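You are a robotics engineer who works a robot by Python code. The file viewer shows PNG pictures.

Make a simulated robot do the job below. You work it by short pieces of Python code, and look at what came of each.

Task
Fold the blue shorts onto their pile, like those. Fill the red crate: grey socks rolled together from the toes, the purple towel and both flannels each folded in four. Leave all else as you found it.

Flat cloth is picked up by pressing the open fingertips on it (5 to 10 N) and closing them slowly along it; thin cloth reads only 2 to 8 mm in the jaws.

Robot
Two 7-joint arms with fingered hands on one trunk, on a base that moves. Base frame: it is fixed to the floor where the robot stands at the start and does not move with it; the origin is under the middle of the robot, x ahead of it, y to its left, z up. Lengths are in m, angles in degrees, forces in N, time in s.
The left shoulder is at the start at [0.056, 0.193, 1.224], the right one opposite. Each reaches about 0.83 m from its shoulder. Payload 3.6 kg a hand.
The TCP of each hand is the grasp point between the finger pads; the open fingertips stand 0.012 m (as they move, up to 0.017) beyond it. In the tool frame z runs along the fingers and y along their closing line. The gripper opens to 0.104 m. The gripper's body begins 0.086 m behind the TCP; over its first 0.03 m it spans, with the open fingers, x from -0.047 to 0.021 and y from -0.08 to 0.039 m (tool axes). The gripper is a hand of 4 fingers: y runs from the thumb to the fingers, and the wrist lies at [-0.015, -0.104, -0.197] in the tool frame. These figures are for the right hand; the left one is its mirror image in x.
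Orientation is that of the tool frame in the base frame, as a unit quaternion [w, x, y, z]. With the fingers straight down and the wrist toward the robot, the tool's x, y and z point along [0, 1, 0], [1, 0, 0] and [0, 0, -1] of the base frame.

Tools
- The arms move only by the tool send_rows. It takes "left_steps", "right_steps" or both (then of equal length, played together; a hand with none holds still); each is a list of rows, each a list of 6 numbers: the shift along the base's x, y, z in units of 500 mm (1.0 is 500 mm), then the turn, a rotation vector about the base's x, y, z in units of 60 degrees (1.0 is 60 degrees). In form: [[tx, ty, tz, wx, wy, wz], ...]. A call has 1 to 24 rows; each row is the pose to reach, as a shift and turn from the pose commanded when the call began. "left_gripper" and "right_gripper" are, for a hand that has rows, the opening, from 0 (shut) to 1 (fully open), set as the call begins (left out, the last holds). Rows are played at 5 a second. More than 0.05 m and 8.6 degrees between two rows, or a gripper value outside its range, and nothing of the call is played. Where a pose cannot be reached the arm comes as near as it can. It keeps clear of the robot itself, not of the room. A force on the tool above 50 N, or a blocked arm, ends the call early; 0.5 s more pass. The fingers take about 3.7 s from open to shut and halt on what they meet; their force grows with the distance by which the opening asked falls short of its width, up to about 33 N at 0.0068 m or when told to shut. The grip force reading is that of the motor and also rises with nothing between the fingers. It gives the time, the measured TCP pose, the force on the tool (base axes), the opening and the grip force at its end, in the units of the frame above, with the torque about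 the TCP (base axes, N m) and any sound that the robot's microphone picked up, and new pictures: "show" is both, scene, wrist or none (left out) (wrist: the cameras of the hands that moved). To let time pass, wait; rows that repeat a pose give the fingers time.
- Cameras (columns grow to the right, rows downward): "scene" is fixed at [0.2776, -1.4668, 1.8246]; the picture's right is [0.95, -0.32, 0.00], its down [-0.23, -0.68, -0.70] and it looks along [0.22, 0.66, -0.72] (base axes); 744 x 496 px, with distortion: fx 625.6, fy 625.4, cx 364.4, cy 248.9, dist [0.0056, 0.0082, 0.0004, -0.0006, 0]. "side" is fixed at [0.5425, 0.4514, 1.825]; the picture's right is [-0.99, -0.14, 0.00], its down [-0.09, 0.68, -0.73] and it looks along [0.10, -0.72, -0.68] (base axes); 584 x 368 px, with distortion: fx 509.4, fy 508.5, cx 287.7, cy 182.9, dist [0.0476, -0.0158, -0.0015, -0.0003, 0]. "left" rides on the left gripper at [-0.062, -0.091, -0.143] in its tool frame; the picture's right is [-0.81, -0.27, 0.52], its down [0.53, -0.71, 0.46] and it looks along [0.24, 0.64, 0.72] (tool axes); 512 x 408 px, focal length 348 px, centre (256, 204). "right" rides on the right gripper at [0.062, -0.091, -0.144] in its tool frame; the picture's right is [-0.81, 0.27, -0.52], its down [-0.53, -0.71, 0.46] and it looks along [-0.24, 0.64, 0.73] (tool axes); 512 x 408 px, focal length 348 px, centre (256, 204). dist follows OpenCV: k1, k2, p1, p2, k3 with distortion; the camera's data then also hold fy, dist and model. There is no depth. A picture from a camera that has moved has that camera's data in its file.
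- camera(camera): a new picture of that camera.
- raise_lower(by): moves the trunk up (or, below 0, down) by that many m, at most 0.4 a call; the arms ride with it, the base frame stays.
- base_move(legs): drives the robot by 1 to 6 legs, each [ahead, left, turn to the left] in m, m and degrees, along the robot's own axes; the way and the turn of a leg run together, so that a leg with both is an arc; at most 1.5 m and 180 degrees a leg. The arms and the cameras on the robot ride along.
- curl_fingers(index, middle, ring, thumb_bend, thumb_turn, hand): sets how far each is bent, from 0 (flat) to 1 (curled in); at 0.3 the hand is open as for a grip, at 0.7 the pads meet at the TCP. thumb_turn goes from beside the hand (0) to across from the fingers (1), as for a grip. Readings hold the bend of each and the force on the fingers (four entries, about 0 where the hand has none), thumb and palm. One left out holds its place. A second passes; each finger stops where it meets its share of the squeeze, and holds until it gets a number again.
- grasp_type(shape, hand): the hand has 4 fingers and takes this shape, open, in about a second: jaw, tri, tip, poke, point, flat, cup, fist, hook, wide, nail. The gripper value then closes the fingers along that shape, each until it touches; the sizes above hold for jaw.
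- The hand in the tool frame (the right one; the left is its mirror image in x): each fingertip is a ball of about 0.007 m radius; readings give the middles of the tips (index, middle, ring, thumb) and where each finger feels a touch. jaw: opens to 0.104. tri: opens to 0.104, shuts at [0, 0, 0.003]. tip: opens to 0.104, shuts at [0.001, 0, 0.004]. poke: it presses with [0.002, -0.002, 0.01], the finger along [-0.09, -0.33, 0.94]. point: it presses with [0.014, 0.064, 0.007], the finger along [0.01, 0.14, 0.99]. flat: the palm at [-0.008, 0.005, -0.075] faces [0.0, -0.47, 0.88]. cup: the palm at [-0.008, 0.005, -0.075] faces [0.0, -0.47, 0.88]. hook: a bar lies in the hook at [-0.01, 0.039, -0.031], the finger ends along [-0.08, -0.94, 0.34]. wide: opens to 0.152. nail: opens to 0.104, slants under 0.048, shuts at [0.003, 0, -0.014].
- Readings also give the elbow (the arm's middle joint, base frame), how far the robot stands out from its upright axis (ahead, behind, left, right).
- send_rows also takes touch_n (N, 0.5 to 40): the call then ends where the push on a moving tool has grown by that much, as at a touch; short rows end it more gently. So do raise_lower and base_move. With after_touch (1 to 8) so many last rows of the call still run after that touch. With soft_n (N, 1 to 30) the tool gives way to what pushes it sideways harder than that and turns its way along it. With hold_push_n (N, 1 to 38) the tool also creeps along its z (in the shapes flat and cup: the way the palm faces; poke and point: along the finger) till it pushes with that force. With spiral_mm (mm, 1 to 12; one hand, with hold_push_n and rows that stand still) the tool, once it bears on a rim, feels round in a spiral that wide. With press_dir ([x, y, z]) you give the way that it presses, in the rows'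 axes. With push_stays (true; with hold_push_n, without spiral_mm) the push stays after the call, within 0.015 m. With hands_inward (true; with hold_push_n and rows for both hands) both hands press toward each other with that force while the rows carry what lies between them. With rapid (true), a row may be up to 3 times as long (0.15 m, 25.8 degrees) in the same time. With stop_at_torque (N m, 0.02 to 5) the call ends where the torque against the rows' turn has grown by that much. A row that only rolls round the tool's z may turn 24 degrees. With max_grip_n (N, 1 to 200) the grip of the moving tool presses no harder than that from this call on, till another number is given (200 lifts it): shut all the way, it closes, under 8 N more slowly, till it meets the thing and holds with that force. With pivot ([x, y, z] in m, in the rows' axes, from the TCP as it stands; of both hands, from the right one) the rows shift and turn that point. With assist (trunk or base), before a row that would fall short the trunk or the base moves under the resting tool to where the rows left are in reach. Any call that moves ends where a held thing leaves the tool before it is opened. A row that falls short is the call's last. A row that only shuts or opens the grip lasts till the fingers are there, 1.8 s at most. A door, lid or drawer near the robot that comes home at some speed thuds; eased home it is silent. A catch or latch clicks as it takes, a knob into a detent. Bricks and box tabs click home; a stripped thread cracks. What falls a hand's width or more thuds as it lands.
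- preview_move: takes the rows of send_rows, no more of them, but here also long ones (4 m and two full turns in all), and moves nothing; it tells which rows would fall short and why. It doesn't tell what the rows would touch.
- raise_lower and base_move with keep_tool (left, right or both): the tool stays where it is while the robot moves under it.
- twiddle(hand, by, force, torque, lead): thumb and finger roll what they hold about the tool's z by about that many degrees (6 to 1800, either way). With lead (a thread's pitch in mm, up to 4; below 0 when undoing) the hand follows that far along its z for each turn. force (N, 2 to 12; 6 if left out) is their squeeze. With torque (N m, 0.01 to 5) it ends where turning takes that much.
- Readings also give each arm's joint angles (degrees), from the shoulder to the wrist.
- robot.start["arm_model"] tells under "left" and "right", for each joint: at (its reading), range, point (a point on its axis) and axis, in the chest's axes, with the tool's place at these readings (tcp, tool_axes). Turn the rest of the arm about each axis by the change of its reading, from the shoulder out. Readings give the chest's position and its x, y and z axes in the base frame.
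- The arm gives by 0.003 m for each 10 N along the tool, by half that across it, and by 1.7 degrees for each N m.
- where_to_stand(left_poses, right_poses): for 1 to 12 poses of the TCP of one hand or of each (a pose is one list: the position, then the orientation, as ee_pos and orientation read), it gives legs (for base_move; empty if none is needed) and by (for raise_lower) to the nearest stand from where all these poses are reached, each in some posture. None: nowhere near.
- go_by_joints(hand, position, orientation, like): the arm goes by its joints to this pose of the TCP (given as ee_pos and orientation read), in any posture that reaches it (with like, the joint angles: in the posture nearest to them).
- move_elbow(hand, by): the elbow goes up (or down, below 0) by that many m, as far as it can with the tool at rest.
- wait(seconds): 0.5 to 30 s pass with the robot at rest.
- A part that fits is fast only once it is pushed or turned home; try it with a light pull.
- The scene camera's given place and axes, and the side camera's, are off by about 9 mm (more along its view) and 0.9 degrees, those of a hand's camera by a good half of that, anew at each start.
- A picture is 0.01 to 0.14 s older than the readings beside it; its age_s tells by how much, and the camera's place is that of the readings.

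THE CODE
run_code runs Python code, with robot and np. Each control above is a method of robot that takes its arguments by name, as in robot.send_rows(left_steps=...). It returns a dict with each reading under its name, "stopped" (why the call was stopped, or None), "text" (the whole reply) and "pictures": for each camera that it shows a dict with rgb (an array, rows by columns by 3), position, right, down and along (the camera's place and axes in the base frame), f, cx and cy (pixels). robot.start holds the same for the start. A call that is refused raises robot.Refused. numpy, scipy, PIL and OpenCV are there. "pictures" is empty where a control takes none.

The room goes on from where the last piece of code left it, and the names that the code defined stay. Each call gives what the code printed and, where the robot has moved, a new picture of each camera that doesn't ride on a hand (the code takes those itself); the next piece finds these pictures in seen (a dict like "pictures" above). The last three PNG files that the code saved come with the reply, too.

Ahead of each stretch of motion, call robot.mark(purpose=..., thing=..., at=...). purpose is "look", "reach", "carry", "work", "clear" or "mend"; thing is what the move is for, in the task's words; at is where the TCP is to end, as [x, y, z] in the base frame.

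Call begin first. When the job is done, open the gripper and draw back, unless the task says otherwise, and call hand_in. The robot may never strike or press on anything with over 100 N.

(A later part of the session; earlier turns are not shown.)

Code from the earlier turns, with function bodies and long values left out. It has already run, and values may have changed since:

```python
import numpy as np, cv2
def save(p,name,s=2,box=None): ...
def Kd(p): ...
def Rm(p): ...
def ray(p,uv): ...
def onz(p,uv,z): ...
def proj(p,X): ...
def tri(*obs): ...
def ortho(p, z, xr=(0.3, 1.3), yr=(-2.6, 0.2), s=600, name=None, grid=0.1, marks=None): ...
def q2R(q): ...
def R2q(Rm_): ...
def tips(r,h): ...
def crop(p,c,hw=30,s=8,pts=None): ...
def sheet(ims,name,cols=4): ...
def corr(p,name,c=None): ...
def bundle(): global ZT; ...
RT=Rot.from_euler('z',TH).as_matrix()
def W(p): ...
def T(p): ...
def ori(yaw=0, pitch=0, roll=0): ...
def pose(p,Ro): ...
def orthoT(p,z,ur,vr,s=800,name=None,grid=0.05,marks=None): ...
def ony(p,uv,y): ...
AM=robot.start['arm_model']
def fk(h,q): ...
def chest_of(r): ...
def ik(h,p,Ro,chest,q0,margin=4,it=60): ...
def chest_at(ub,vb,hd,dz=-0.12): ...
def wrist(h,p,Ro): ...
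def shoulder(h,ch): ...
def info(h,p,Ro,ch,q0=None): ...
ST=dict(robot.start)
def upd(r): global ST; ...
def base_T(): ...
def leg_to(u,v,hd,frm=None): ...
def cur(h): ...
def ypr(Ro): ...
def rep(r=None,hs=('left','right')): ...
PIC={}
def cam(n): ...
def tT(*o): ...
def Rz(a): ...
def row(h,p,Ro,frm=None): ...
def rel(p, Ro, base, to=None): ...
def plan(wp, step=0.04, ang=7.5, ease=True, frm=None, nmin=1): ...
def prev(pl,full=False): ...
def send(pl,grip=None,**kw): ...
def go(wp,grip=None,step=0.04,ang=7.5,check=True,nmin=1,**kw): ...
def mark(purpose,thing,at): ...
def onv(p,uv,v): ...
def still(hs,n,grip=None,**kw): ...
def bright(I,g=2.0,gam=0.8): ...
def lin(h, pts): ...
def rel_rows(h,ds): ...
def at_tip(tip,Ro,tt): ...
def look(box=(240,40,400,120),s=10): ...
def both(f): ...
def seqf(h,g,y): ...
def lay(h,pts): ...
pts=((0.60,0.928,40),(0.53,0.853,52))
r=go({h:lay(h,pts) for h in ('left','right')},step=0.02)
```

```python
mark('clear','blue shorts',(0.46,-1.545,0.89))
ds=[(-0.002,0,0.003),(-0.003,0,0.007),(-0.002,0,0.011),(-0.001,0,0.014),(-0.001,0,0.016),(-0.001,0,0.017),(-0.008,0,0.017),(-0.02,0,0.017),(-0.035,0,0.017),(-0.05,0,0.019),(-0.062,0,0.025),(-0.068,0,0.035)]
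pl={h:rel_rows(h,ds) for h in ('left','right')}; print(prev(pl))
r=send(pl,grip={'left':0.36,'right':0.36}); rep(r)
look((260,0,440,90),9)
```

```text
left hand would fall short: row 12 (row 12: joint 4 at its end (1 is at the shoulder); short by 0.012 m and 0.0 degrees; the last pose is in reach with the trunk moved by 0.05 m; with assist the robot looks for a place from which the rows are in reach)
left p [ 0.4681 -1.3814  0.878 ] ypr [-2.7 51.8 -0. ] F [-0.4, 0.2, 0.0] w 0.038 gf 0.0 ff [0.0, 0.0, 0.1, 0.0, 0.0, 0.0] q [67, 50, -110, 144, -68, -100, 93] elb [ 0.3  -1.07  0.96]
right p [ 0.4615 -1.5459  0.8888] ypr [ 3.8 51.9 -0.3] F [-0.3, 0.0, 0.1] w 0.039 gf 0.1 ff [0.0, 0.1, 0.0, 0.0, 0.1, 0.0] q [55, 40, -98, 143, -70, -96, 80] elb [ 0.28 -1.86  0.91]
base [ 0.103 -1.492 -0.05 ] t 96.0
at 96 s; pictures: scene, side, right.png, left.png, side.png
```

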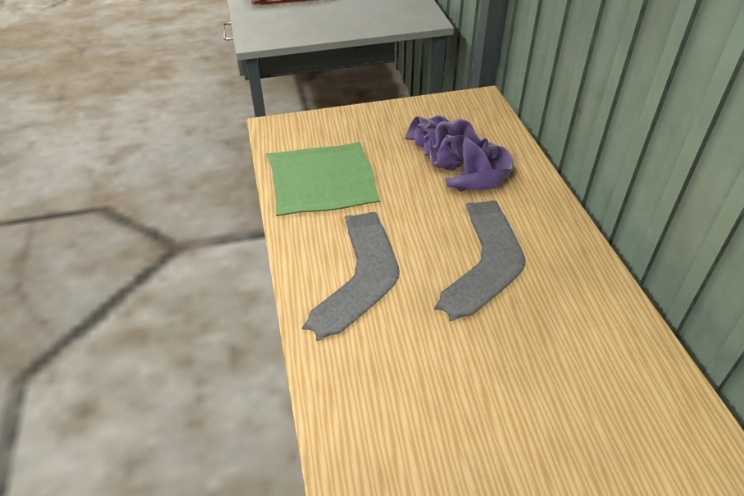

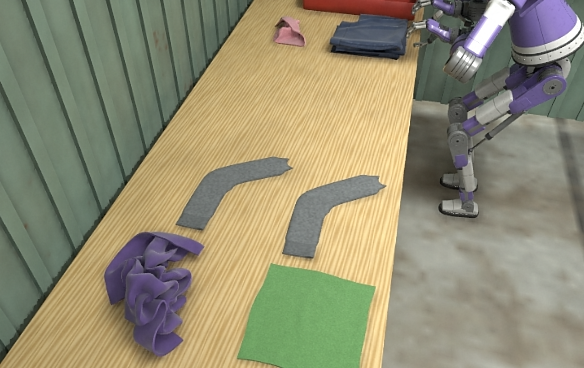

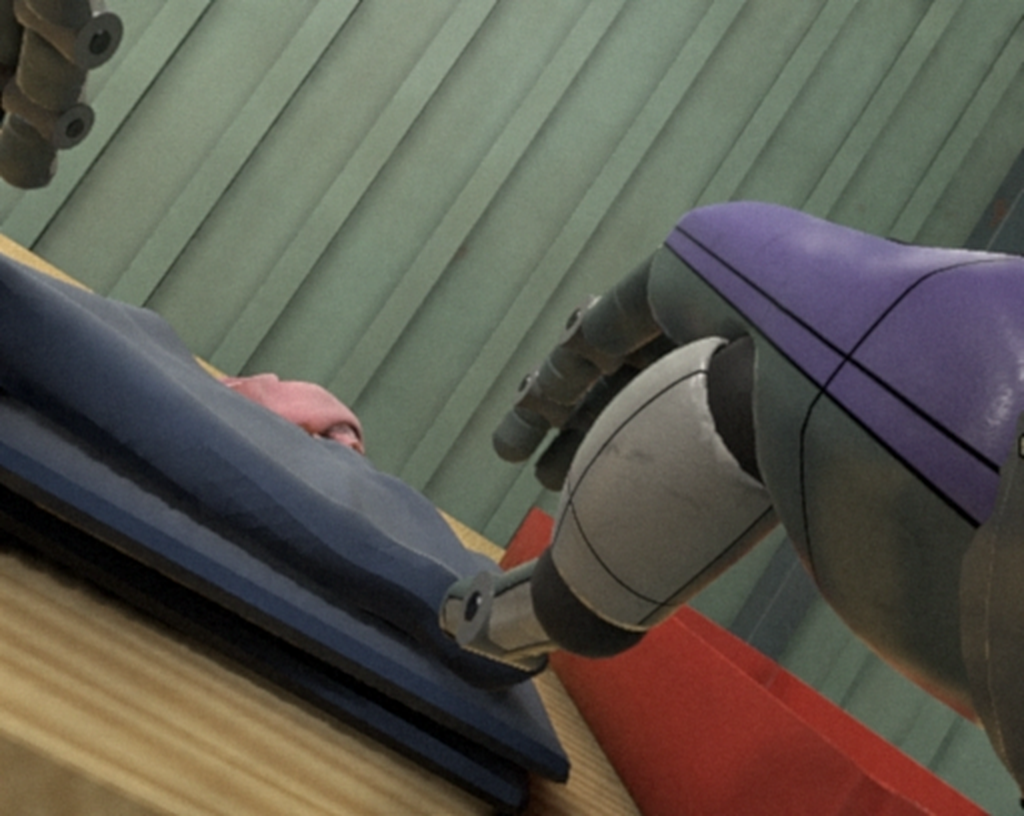

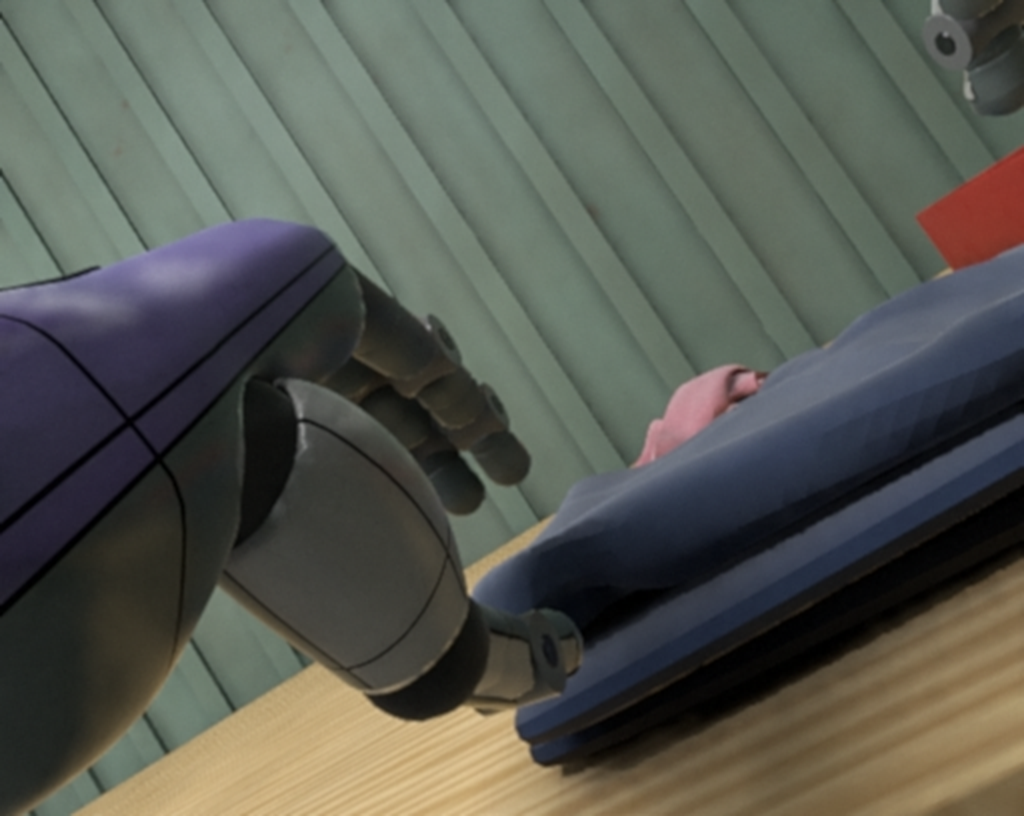

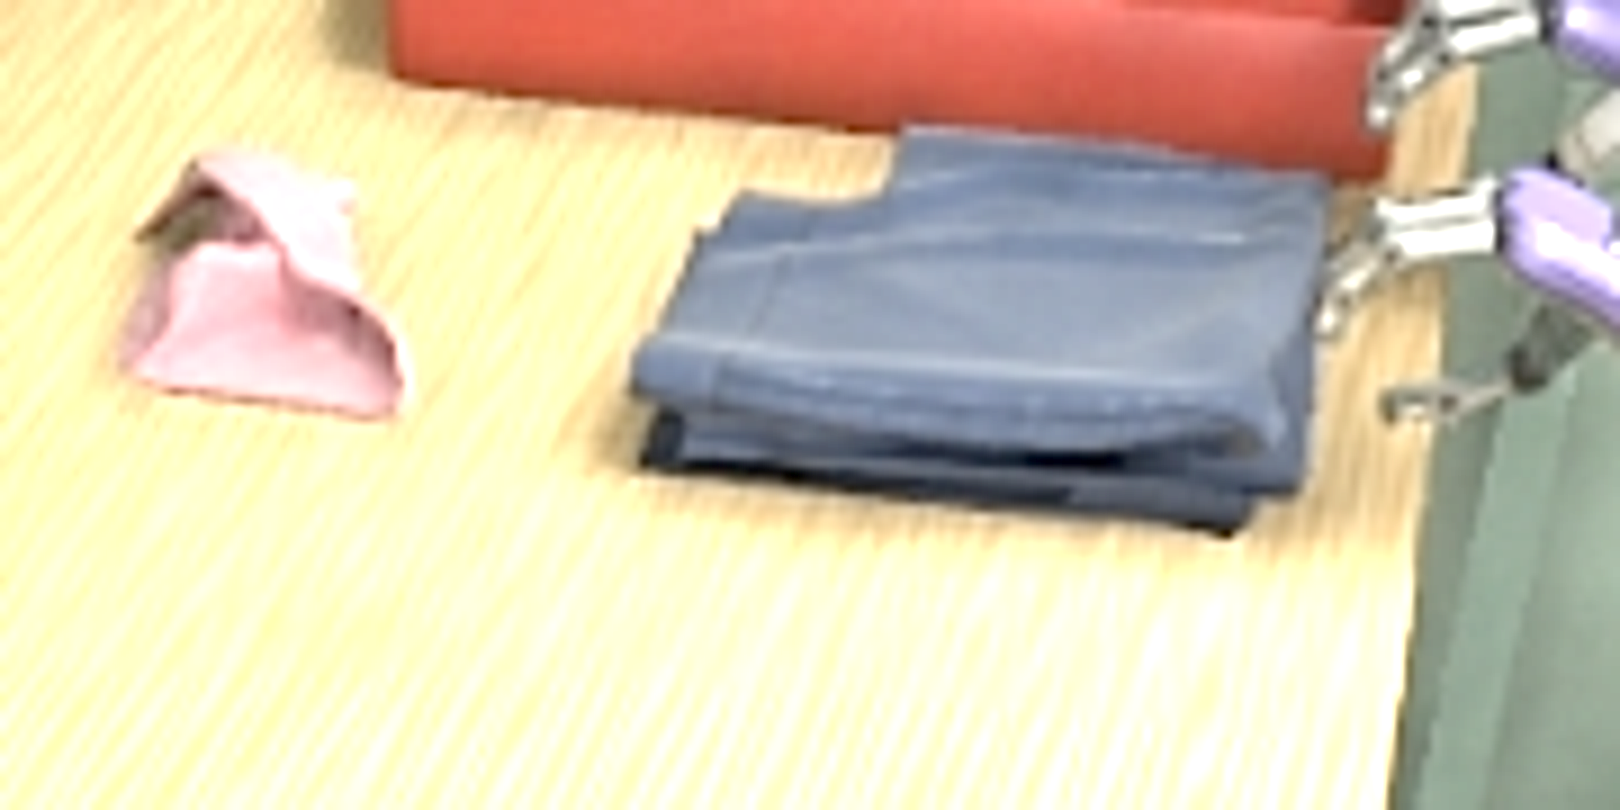

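```python
Sn=cam('scene');Dn=cam('side')
a=orthoT(Sn,0.805,(0.42,1.08),(-0.72,-0.24),1500);b=orthoT(Dn,0.805,(0.42,1.08),(-0.72,-0.24),1500)
sheet([a,b],'o1.png',2)
def maskT(p,z,ur,vr,fn,s=1000):
    im=np.array(orthoT(p,z,ur,vr,s,grid=0)); m=fn(im).astype(np.uint8)
    m=cv2.morphologyEx(m,cv2.MORPH_OPEN,np.ones((3,3),np.uint8))
    cs,_=cv2.findContours(m,cv2.RETR_EXTERNAL,cv2.CHAIN_APPROX_NONE)
    cs=sorted(cs,key=cv2.contourArea,reverse=True)
    return [np.c_[ur[1]-(c[:,0,1]+.5)/s,vr[1]-(c[:,0,0]+.5)/s] for c in cs if cv2.contourArea(c)>500]
grey=lambda im:(im[...,0].astype(int)-im[...,2]<35)&(np.abs(im[...,1].astype(int)-im[...,0])<22)&(np.abs(im[...,2].astype(int)-im[...,1])<25)
cs=maskT(Sn,0.805,(0.44,1.08),(-0.72,-0.27),grey)
cs=sorted(cs[:2],key=lambda c:c[:,0].mean())
from scipy.spatial import cKDTree
def icp(A_,B_):
    M=np.eye(2);t=B_.mean(0)-A_.mean(0);tr=cKDTree(B_)
    for _ in range(40):
        d,i=tr.query(A_@M.T+t);Bm=B_[i];U,_,Vt=np.linalg.svd((Bm-Bm.mean(0)).T@(A_-A_.mean(0)));M=U@Vt;t=Bm.mean(0)-M@A_.mean(0)
    return M,t,d.mean()
M21,t21,e=icp(cs[1],cs[0]);print(np.degrees(np.arctan2(M21[1,0],M21[0,0])),t21,e)
for c in cs: print(cv2.approxPolyDP((c*1000).astype(np.float32),5,True)[:,0].round(0).tolist())
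```

```text
3.9762476586003563 [-0.321  -0.0432] 0.0006447090268336395
[[698.0, -300.0], [628.0, -300.0], [624.0, -446.0], [612.0, -490.0], [498.0, -576.0], [476.0, -616.0], [494.0, -626.0], [500.0, -652.0], [548.0, -642.0], [650.0, -572.0], [700.0, -524.0], [708.0, -492.0], [708.0, -418.0]]
[[1000.0, -328.0], [928.0, -322.0], [910.0, -484.0], [882.0, -526.0], [780.0, -588.0], [754.0, -624.0], [774.0, -640.0], [776.0, -664.0], [830.0, -656.0], [930.0, -596.0], [982.0, -556.0], [998.0, -504.0]]
at 96 s; pictures: o1.png
```

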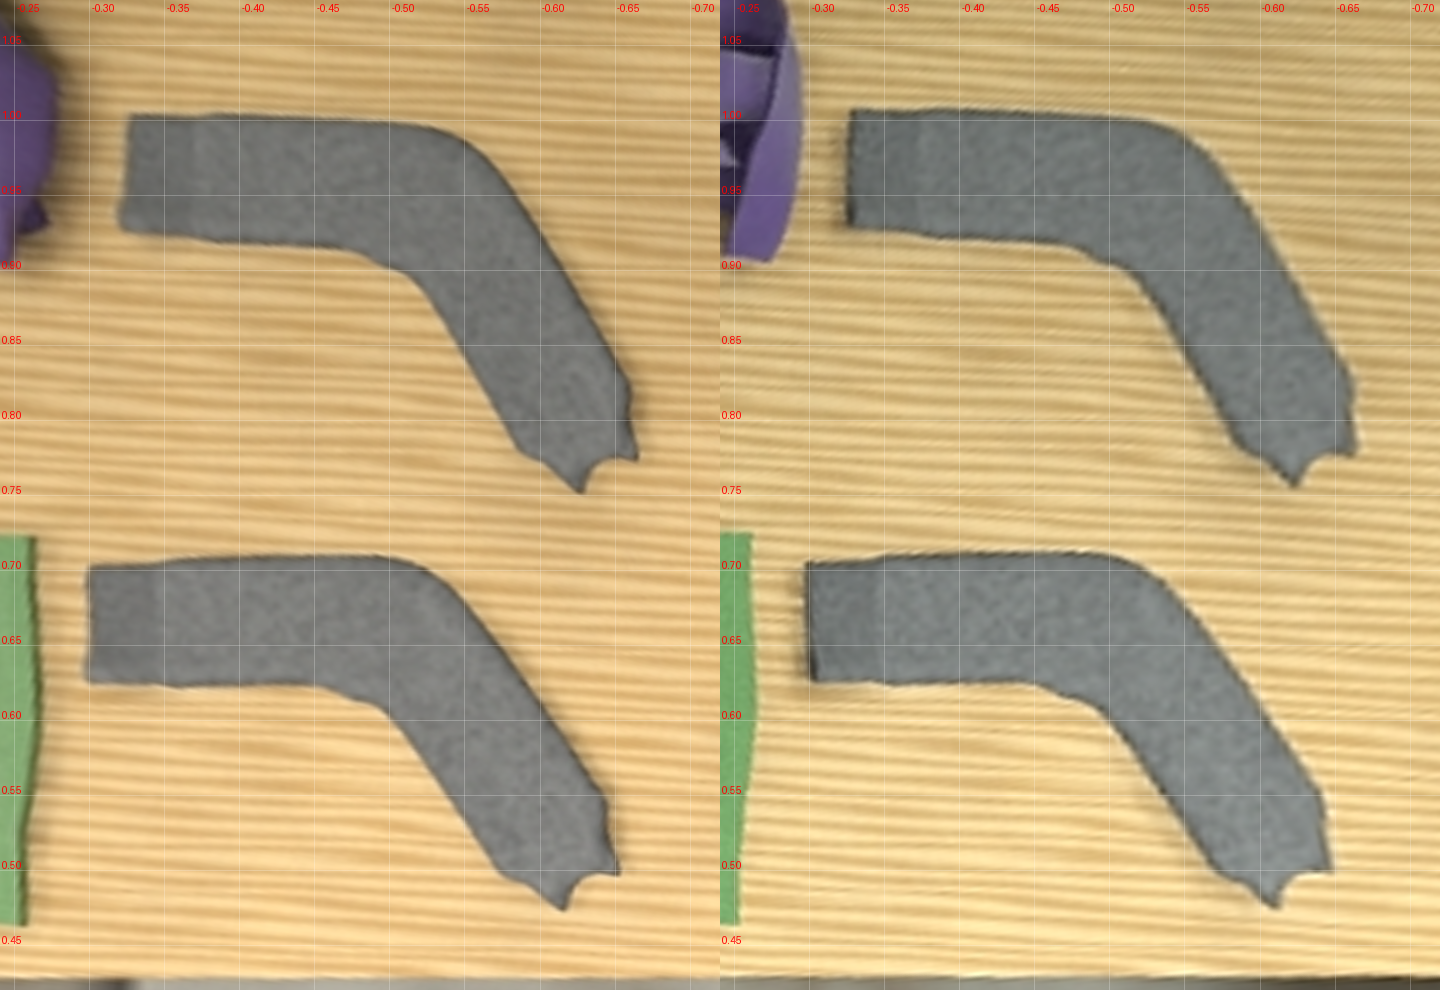

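```python
F=(0.30,-0.42,-20)
cuff2,toe2=np.array([0.964,-0.355]),np.array([0.80,-0.62])
pl_=rel((*cuff2,0.97),ori(-93),F); pr=rel((*toe2,0.97),ori(31.5),F)
mark('reach','grey socks',(*toe2,0.97))
wp={'left':[((0.50,-1.35,0.94),ori(-8,40)),pl_],'right':[((0.49,-1.545,0.95),ori(10,40)),pr]}
print(prev(plan(wp,0.04,8)))
print(prev({'left':[wp['left'][0],pl_,rel((*cuff2,0.815),ori(-93),F)],'right':[wp['right'][0],pr,rel((*toe2,0.815),ori(31.5),F)]}))
r=go(wp,step=0.04,ang=8)
save(cam('right'),'right.png',2);save(cam('left'),'left.png',2)
bright(orthoT(PIC['right'],0.85,(0.42,0.9),(-1.72,-1.25),1500),1.6).save('o1.png')
```

```text
left hand would fall short: row 1, 2, 3, 4, 5, 6, 7, 8, 9, 10, 11, 12, 13 (row 1: joint 4 at its end (1 is at the shoulder); short by 0.019 m and 3.0 degrees; another posture of the arm reaches the last pose; with assist the robot looks for a place from which the rows are in reach)
right hand would fall short: row 1, 2, 3, 4, 5, 6, 7, 8, 9, 10, 11, 12, 13 (row 1: joint 4 at its end (1 is at the shoulder); short by 0.
left hand would fall short: row 1, 2, 3 (row 1: joint 4 at its end (1 is at the shoulder); short by 0.076 m and 12.0 degrees; another posture of the arm reaches the last pose; with assist the robot looks for a place from which the rows are in reach)
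right hand would fall short: row 1, 2, 3 (row 1: joint 4 at its end (1 is at the shoulder); short by 0.063 m and 13.0 degrees; another posture of the arm reaches the last
Traceback (most recent call last):
  File "code43", line 9, in <module>
    r=go(wp,step=0.04,ang=8)
  File "code12", line 54, in go
    if 'every row is in reach' not in t: raise RuntimeError(t)
                                         ^^^^^^^^^^^^^^^^^^^^^
RuntimeError: left hand would fall short: row 1, 2, 3, 4, 5, 6, 7, 8, 9, 10, 11, 12, 13 (row 1: joint 4 at its end (1 is at the shoulder); short by 0.019 m and 3.0 degrees; another posture of the arm reaches the last pose; with assist the robot looks for a place from which the rows are in reach)
right hand would fall short: row 1, 2, 3, 4, 5, 6, 7, 8, 9, 10, 11, 12, 13 (row 1: joint 4 at its end (1 is at the shoulder); short by 0.
at 96 s; pictures: scene, side
```

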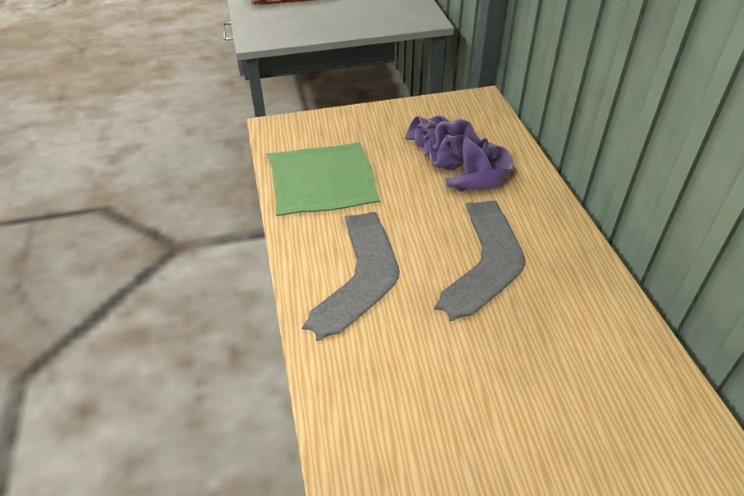

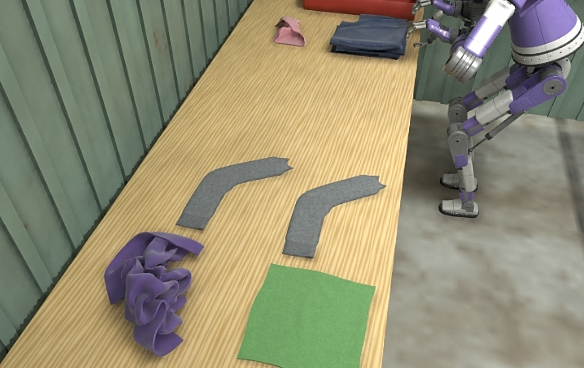

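```python
wp={'left':[((0.50,-1.365,0.925),ori(-4,61)),((0.62,-1.30,0.965),ori(-18,42)),pl_],'right':[((0.495,-1.545,0.93),ori(5,61)),((0.61,-1.54,0.965),ori(16,42)),pr]}
print(prev({'left':wp['left']+[rel((*cuff2,0.815),ori(-93),F)],'right':wp['right']+[rel((*toe2,0.815),ori(31.5),F)]}))
r=go(wp,step=0.04,ang=8)
save(cam('right'),'right.png',2);save(cam('left'),'left.png',2)
bright(orthoT(PIC['right'],0.85,(0.42,0.9),(-1.72,-1.25),1500),1.6).save('o1.png')
```

```text
left hand would fall short: row 1, 2, 3, 4 (row 1: joint 4 at its end (1 is at the shoulder); short by 0.031 m and 4.0 degrees; another posture of the arm reaches the last pose; with assist the robot looks for a place from which the rows are in reach)
right hand would fall short: row 2 (row 2: joint 4 at its end (1 is at the shoulder); short by 0.089 m and 17.0 degrees; another posture of the arm reaches the last pos
Traceback (most recent call last):
  File "code44", line 4, in <module>
    r=go(wp,step=0.04,ang=8)
  File "code12", line 54, in go
    if 'every row is in reach' not in t: raise RuntimeError(t)
                                         ^^^^^^^^^^^^^^^^^^^^^
RuntimeError: left hand would fall short: row 1, 2, 3, 4, 5, 6, 7, 8, 9, 10, 11, 12, 13, 14 (row 1: joint 4 at its end (1 is at the shoulder); short by 0.011 m and 1.0 degrees; another posture of the arm reaches the last pose; with assist the robot looks for a place from which the rows are in reach)
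right hand would fall short: row 3, 4 (row 3: joint 4 at its end (1 is at the shoulder); short by 0.012 m and 2.0 degrees; another po
at 96 s; pictures: scene, side
```

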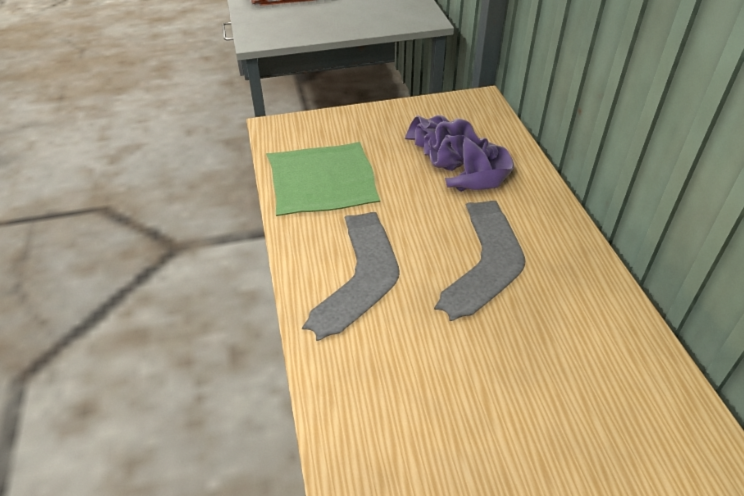

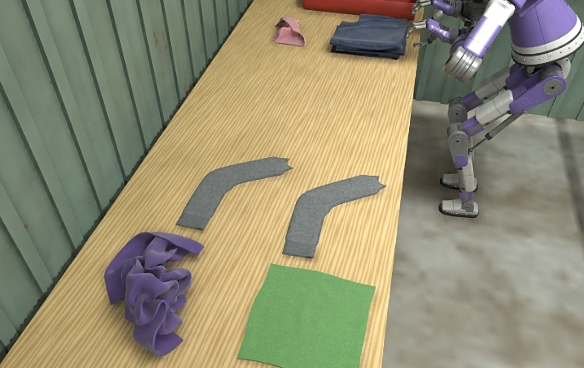

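```python
def chestT():
    cp,cR=chest_of(ST); return T(cp),RT.T@cR
def dsw(h,p,Ro,ch=None): return np.linalg.norm(wrist(h,p,Ro)-shoulder(h,ch or chestT()))
for h in('left','right'): print(h,dsw(h,*cur(h)),wrist(h,*cur(h)),shoulder(h,chestT()))
for j4 in (2,20,60,100,120,130,140,144):
    q=list(AM['left']['at']);q[3]=j4;_,_,pts,_=fk('left',q);print(j4,round(np.linalg.norm(pts[5]-pts[1]),3),end='; ')
wp={'left':[((0.52,-1.38,0.935),ori(-3,67)),((0.66,-1.31,0.965),ori(-18,45)),pl_],'right':[((0.515,-1.545,0.94),ori(4,67)),((0.65,-1.53,0.96),ori(18,42)),pr]}
pl=plan(wp,0.04,8)
for h in wp: print(h,[round(dsw(h,*x),3) for x in pl[h]])
print(prev(pl))
```

```text
left 0.24350917604150157 [ 0.2499 -1.3561  0.918 ] [ 0.1766 -1.2963  1.1424]
right 0.2479803769140426 [ 0.2437 -1.575   0.9287] [ 0.1767 -1.6815  1.1424]
2 0.601; 20 0.601; 60 0.549; 100 0.431; 120 0.351; 130 0.307; 140 0.261; 144 0.242; left [np.float64(0.244), np.float64(0.251), np.float64(0.256), np.float64(0.255), np.float64(0.269), np.float64(0.294), np.float64(0.319), np.float64(0.343), np.float64(0.37), np.float64(0.399), np.float64(0.429), np.float64(0.459), np.float64(0.487), np.float64(0.514), np.float64(0.538), np.float64(0.549)]
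right [np.float64(0.249), np.float64(0.259), np.float64(0.265), np.float64(0.266), np.float64(0.279), np.float64(0.298), np.float64(0.308), np.float64(0.312), np.float64(0.319), np.float64(0.33), np.float64(0.343), np.float64(0.359), np.float64(0.375), np.float64(0.393), np.float64(0.411), np.float64(0.42)]
every row is in reach
at 96 s; pictures: scene, side
```

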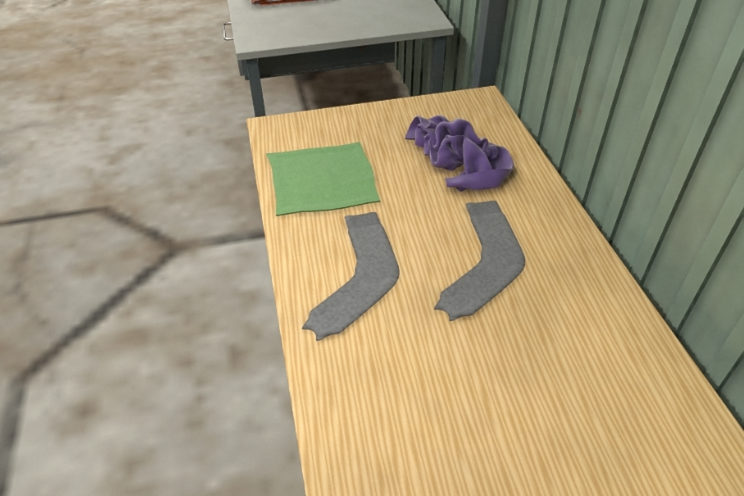

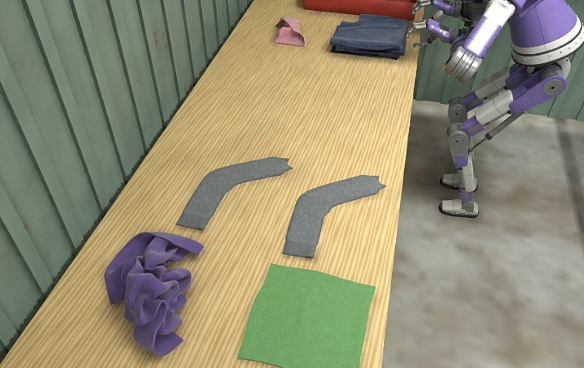

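```python
r=send(pl); rep(r)
print(prev({'left':[rel((*cuff2,0.815),ori(-93),F)],'right':[rel((*toe2,0.815),ori(31.5),F)]}))
save(cam('right'),'right.png',2);save(cam('left'),'left.png',2)
sheet([bright(orthoT(PIC[n],0.85,(0.42,0.9),(-1.72,-1.25),1500),1.6) for n in ('left','right')],'o1.png')
```

```text
left p [ 0.7048 -1.2046  0.9696] ypr [-73.4   0.1  -0. ] F [-0.3, 0.0, 0.2] w 0.038 gf 0.1 ff [0.0, 0.1, 0.0, 0.0, 0.1, 0.0] q [110, 48, -64, 60, 108, -85, -62] elb [ 0.41 -1.08  1.11]
right p [ 0.641  -1.5089  0.9699] ypr [51.4  0.   0.3] F [-0.8, 0.1, 0.3] w 0.0389 gf 0.0 ff [0.0, 0.0, 0.1, 0.1, 0.0, 0.0] q [122, 38, -88, 103, 83, -57, 17] elb [ 0.44 -1.85  1.15]
base [ 0.103 -1.492 -0.05 ] t 101.8 
every row is in reach
at 102 s; pictures: scene, side, right.png, left.png, o1.png
```

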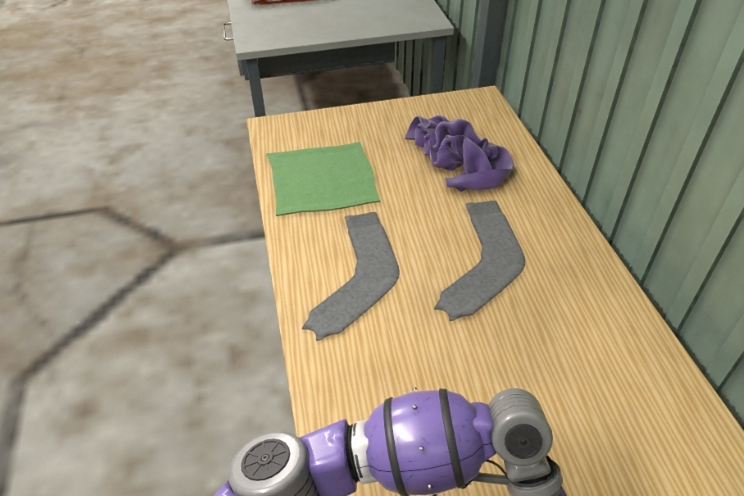

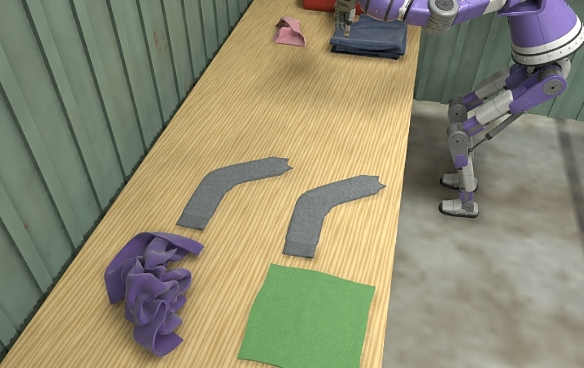

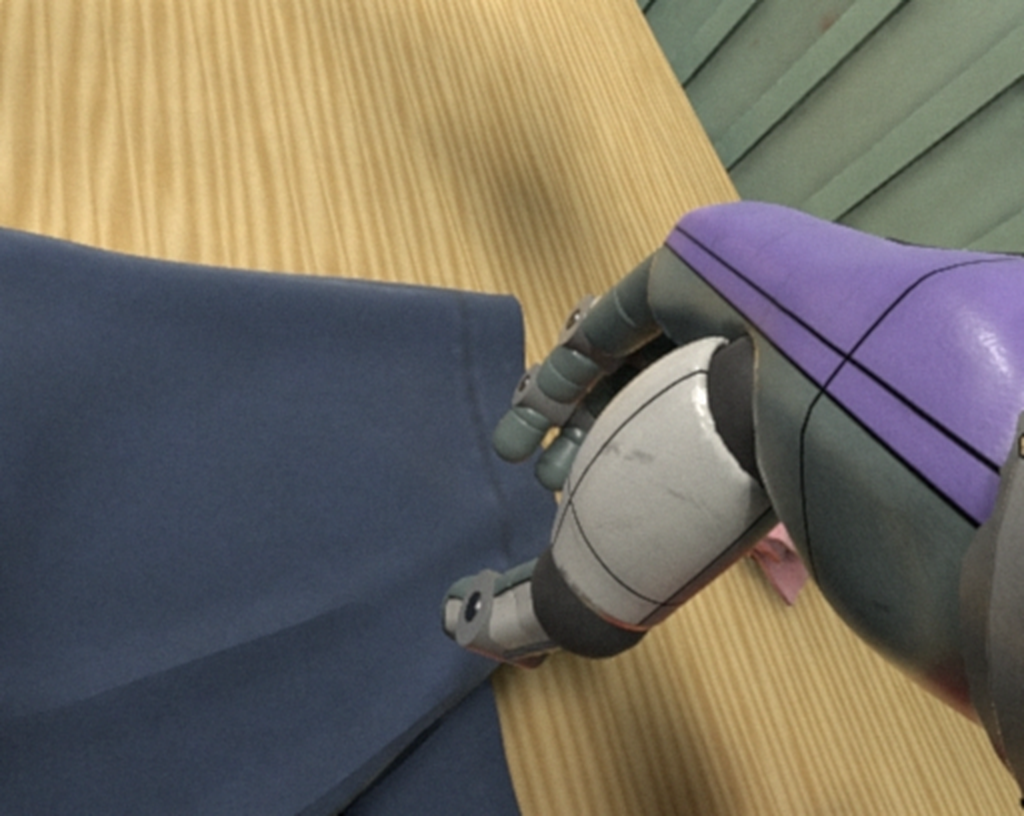

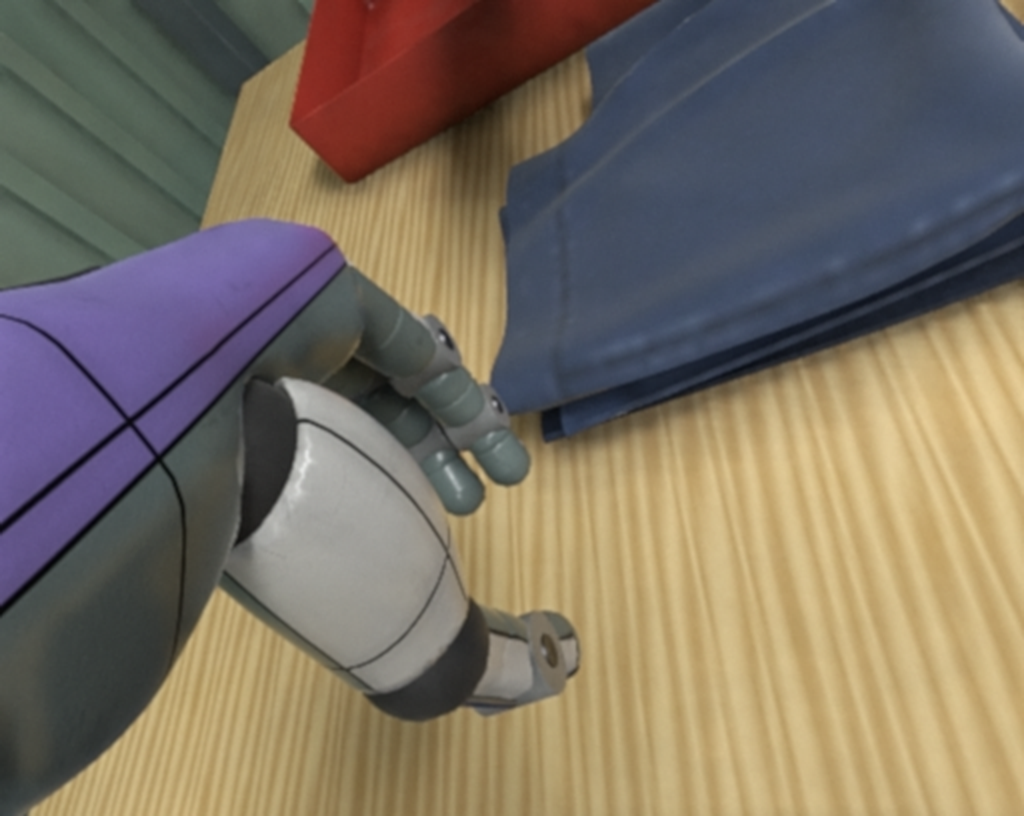

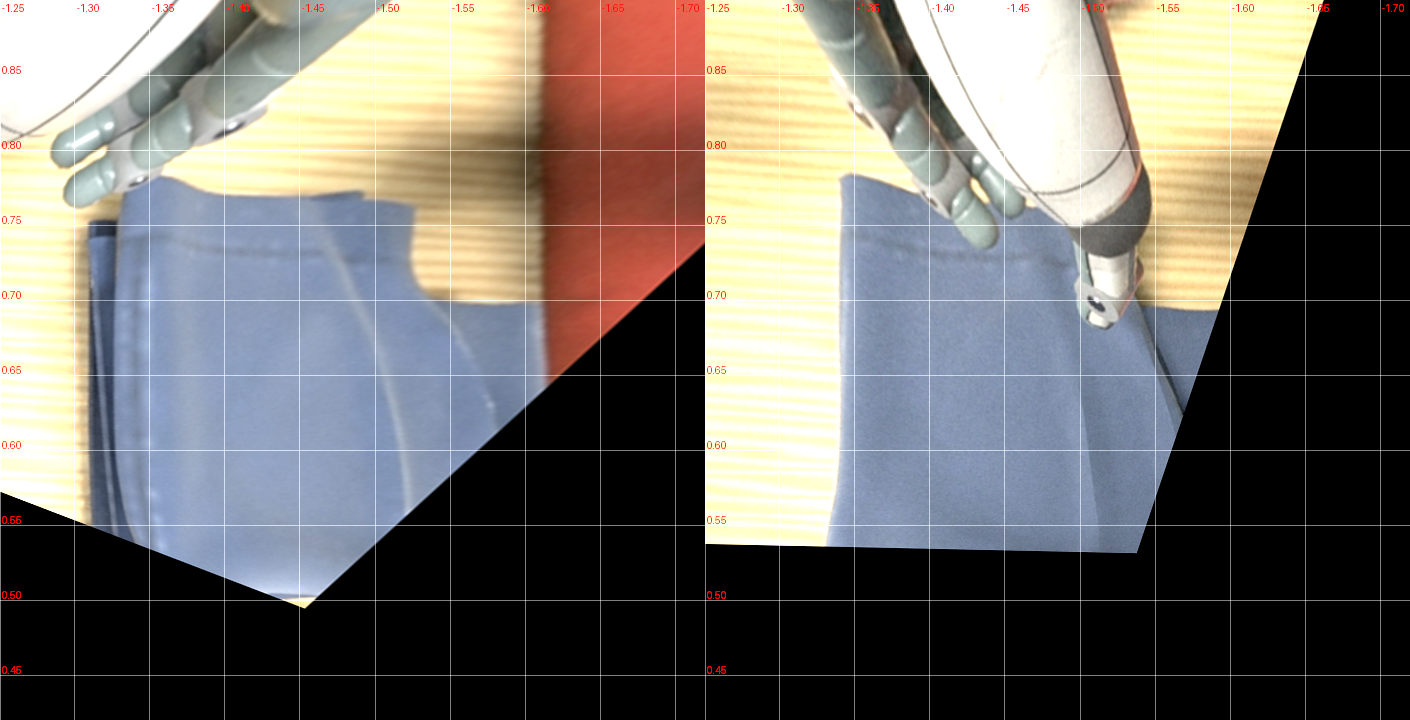

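```python
mark('reach','grey socks',(*toe2,0.815))
r=upd(robot.base_move(legs=[leg_to(0.295,-0.42,-20)])); rep(r)
r=go({'left':[((*cuff2,0.87),ori(-93))],'right':[((*toe2,0.87),ori(31.5))]},step=0.035)
save(cam('right'),'right.png',2);save(cam('left'),'left.png',2)
sheet([orthoT(PIC['left'],0.805,(0.85,1.08),(-0.55,-0.27),2500,marks=tuple(T(tips(ST,'left')))),orthoT(PIC['right'],0.805,(0.70,0.93),(-0.72,-0.44),2500,marks=tuple(T(tips(ST,'right'))))],'o1.png')
```

```text
left p [ 0.9553 -0.3495  0.97  ] ypr [-93.1   0.2   0.1] F [0.2, 0.4, 0.0] w 0.038 gf 0.0 ff [0.0, 0.0, 0.0, 0.1, 0.0, 0.0] q [110, 48, -64, 60, 108, -85, -62] elb [ 0.71 -0.14  1.12]
right p [ 0.7926 -0.6147  0.9697] ypr [31.6  0.1  0.3] F [-0.3, 0.3, 0.1] w 0.0389 gf 0.0 ff [0.0, 0.0, 0.0, 0.1, 0.0, 0.0] q [122, 38, -88, 103, 82, -57, 17] elb [ 0.49 -0.87  1.15]
base [  0.289  -0.413 -19.85 ] t 111.5 
left p [ 0.9634 -0.3561  0.8703] ypr [-93.1   0.1   0.1] F [0.2, -0.1, 0.1] w 0.038 gf 0.0 ff [0.1, 0.1, 0.0, 0.0, 0.0, 0.1] q [100, 44, -64, 53, 106, -77, -71] elb [ 0.71 -0.15  1.07]
right p [ 0.7997 -0.6206  0.8697] ypr [31.6  0.1  0.3] F [-0.6, 0.4, 0.0] w 0.0389 gf 0.0 ff [0.1, 0.0, 0.0, 0.1, 0.0, 0.0] q [112, 37, -93, 99, 73, -47, 16] elb [ 0.49 -0.86  1.1 ]
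base [  0.289  -0.413 -19.85 ] t 112.8
at 113 s; pictures: scene, side, right.png, left.png, o1.png
```

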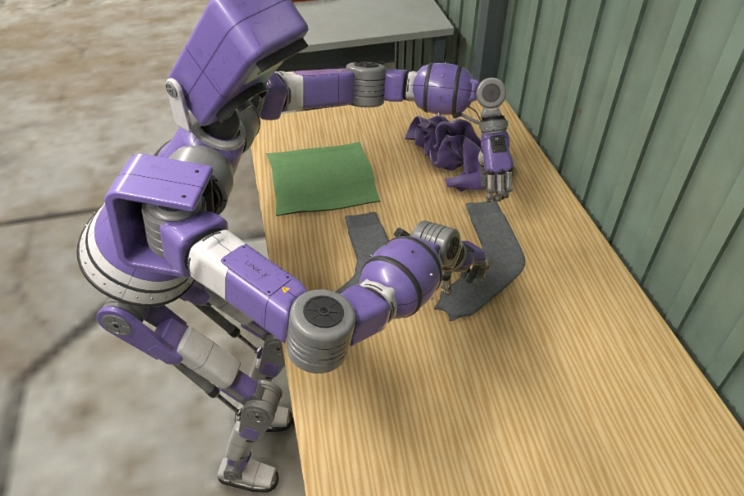

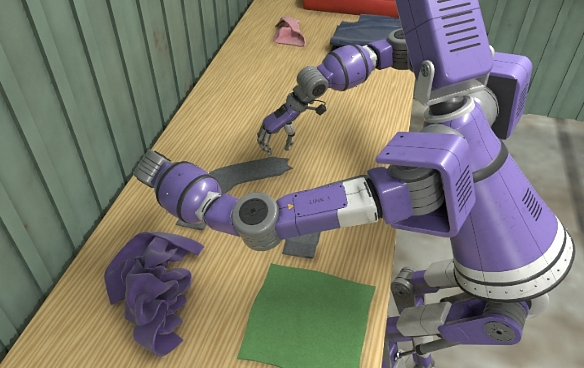

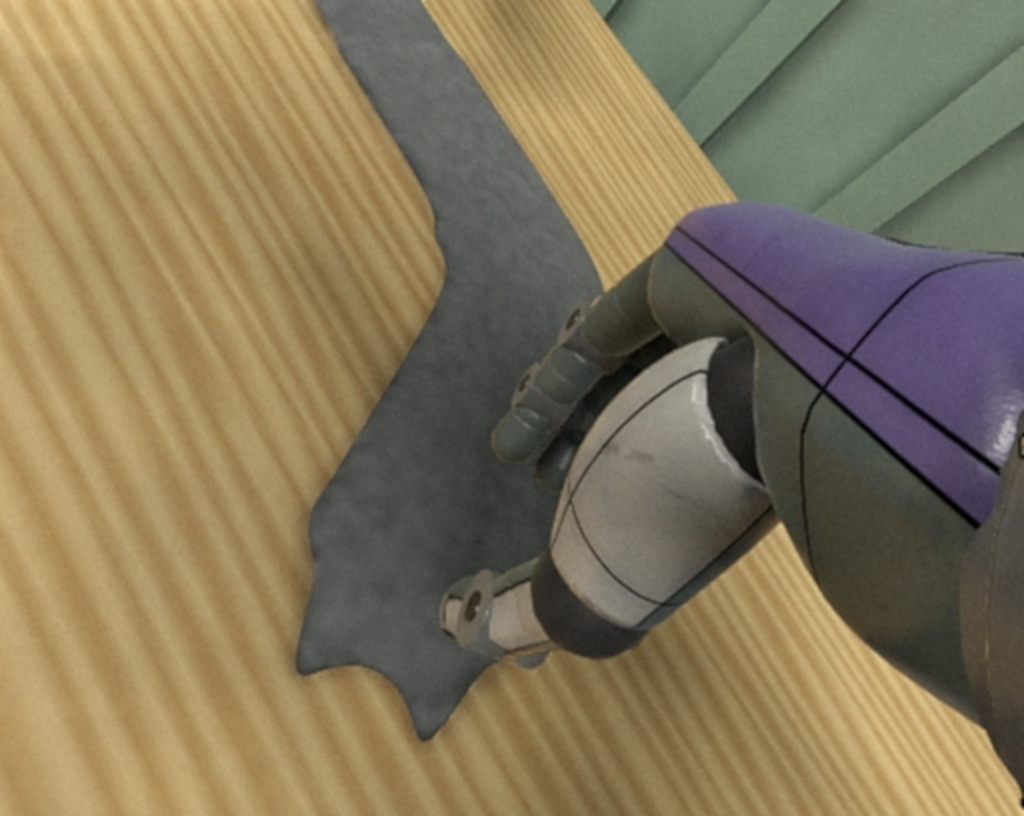

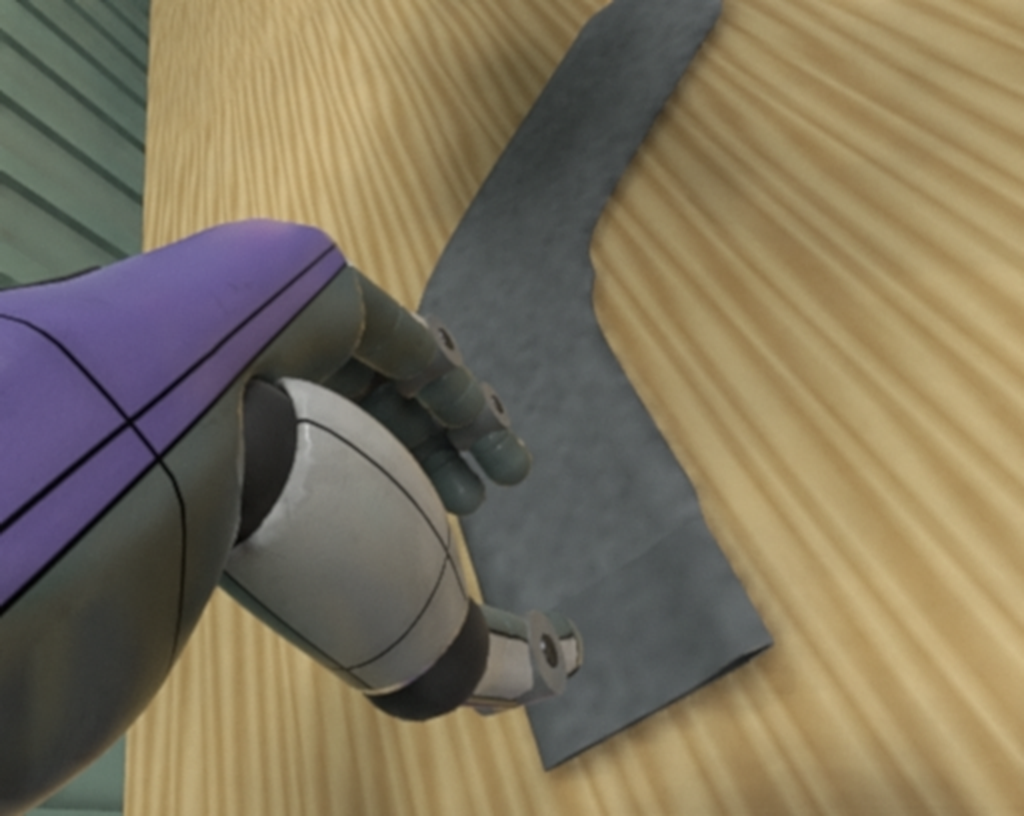

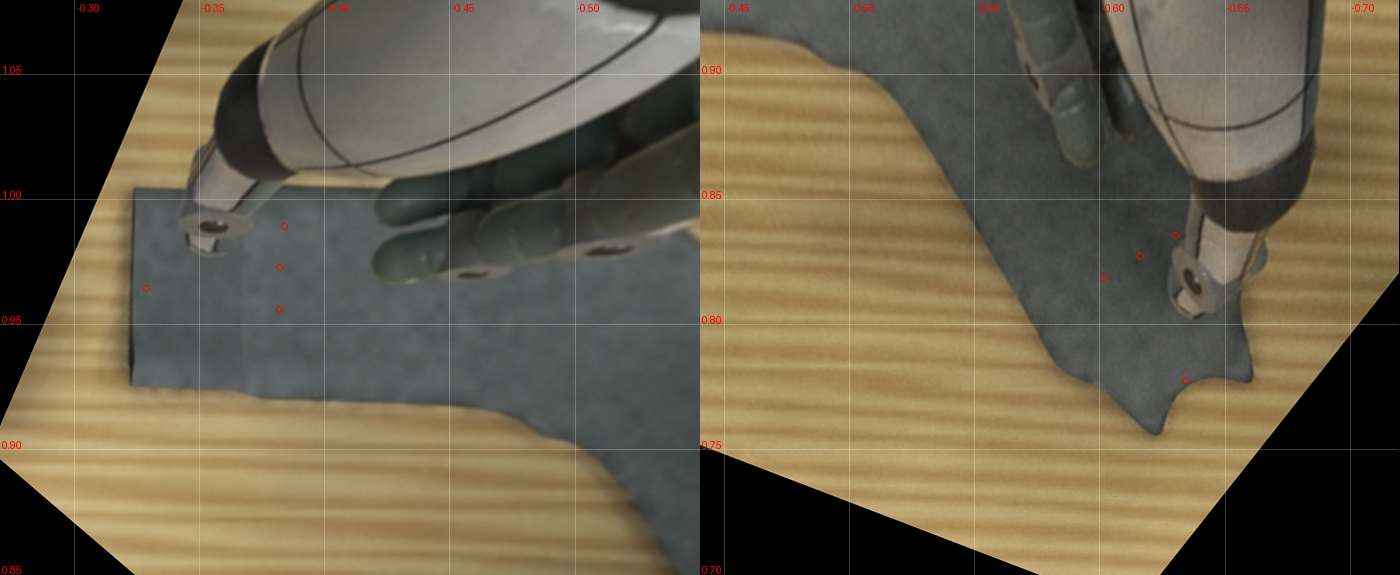

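```python
def dirv(y): return np.array([np.cos(np.radians(y)),np.sin(np.radians(y)),0])
def pinch_rows(h,shift,n=7,extra=2):
    s=np.array(shift,float); return [[float(a) for a in np.r_[W(s*min(1,(k+1)/n))/0.5,0,0,0]] for k in range(n+extra)]
def pinch(sh,push=7,n=7,extra=2,**kw):
    args={}
    for h,s in sh.items(): args[h+'_steps']=pinch_rows(h,s,n,extra); args[h+'_gripper']=0.0
    r=upd(robot.send_rows(**args,hold_push_n=push,**kw)); rep(r,list(sh)); return r
gl=np.array([0.962,-0.359]); gr=np.array([0.802,-0.616])
r=go({'left':[((*gl,0.8165),ori(-93))],'right':[((*gr,0.8165),ori(31.5))]},step=0.025)
mark('work','grey socks',(*gr,0.814))
r=still(['left','right'],3,hold_push_n=6)
r=pinch({'left':dirv(-93)*0.018,'right':dirv(31.5)*0.018},push=6)
save(cam('right'),'right.png',2);save(cam('left'),'left.png',2)
```

```text
left p [ 0.9622 -0.3587  0.816 ] ypr [-92.7  -0.2   0.1] F [0.1, 0.3, 0.0] w 0.038 gf 0.1 ff [0.0, 0.1, 0.0, 0.1, 0.0, 0.0] q [95, 41, -63, 49, 105, -73, -75] elb [ 0.71 -0.16  1.05]
right p [ 0.8018 -0.6163  0.8165] ypr [31.6  0.1 -0.4] F [-0.3, 0.5, 0.1] w 0.0389 gf 0.0 ff [0.0, 0.1, 0.0, 0.0, 0.1, 0.1] q [106, 34, -94, 96, 67, -43, 17] elb [ 0.49 -0.85  1.08]
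base [  0.289  -0.413 -19.85 ] t 114.1 
left p [ 0.9621 -0.3594  0.8135] ypr [-92.7   0.   -0.2] F [0.1, 0.3, 6.4] w 0.0381 gf 0.1 ff [0.1, 0.1, 0.1, 0.1, 0.1, 0.0] q [95, 40, -63, 48, 105, -74, -76] elb [ 0.71 -0.17  1.05]
right p [ 0.802  -0.6159  0.8128] ypr [31.6  0.2 -0.4] F [-0.6, 0.1, 5.5] w 0.039 gf 0.0 ff [0.0, 0.1, 0.0, 0.1, 0.0, 0.0] q [106, 34, -94, 95, 66, -42, 17] elb [ 0.49 -0.85  1.07]
base [  0.289  -0.413 -19.85 ] t 115.2 
left p [ 0.9617 -0.377   0.8141] ypr [-92.7  -0.2  -0.1] F [1.0, 0.6, 6.0] w 0.0 gf 32.8 ff [0.0, 0.0, 0.1, 0.0, 0.1, 0.0] q [95, 39, -63, 48, 104, -73, -74] elb [ 0.71 -0.18  1.05]
right p [ 0.8178 -0.6065  0.8137] ypr [31.6  0.3 -0.5] F [-0.1, -0.8, 7.3] w 0.0 gf 33.4 ff [0.1, 0.0, 0.0, 0.1, 0.0, 0.0] q [106, 31, -94, 91, 67, -43, 15] elb [ 0.51 -0.84  1.07]
base [  0.289  -0.413 -19.85 ] t 117.5
at 118 s; pictures: scene, side, right.png, left.png
```

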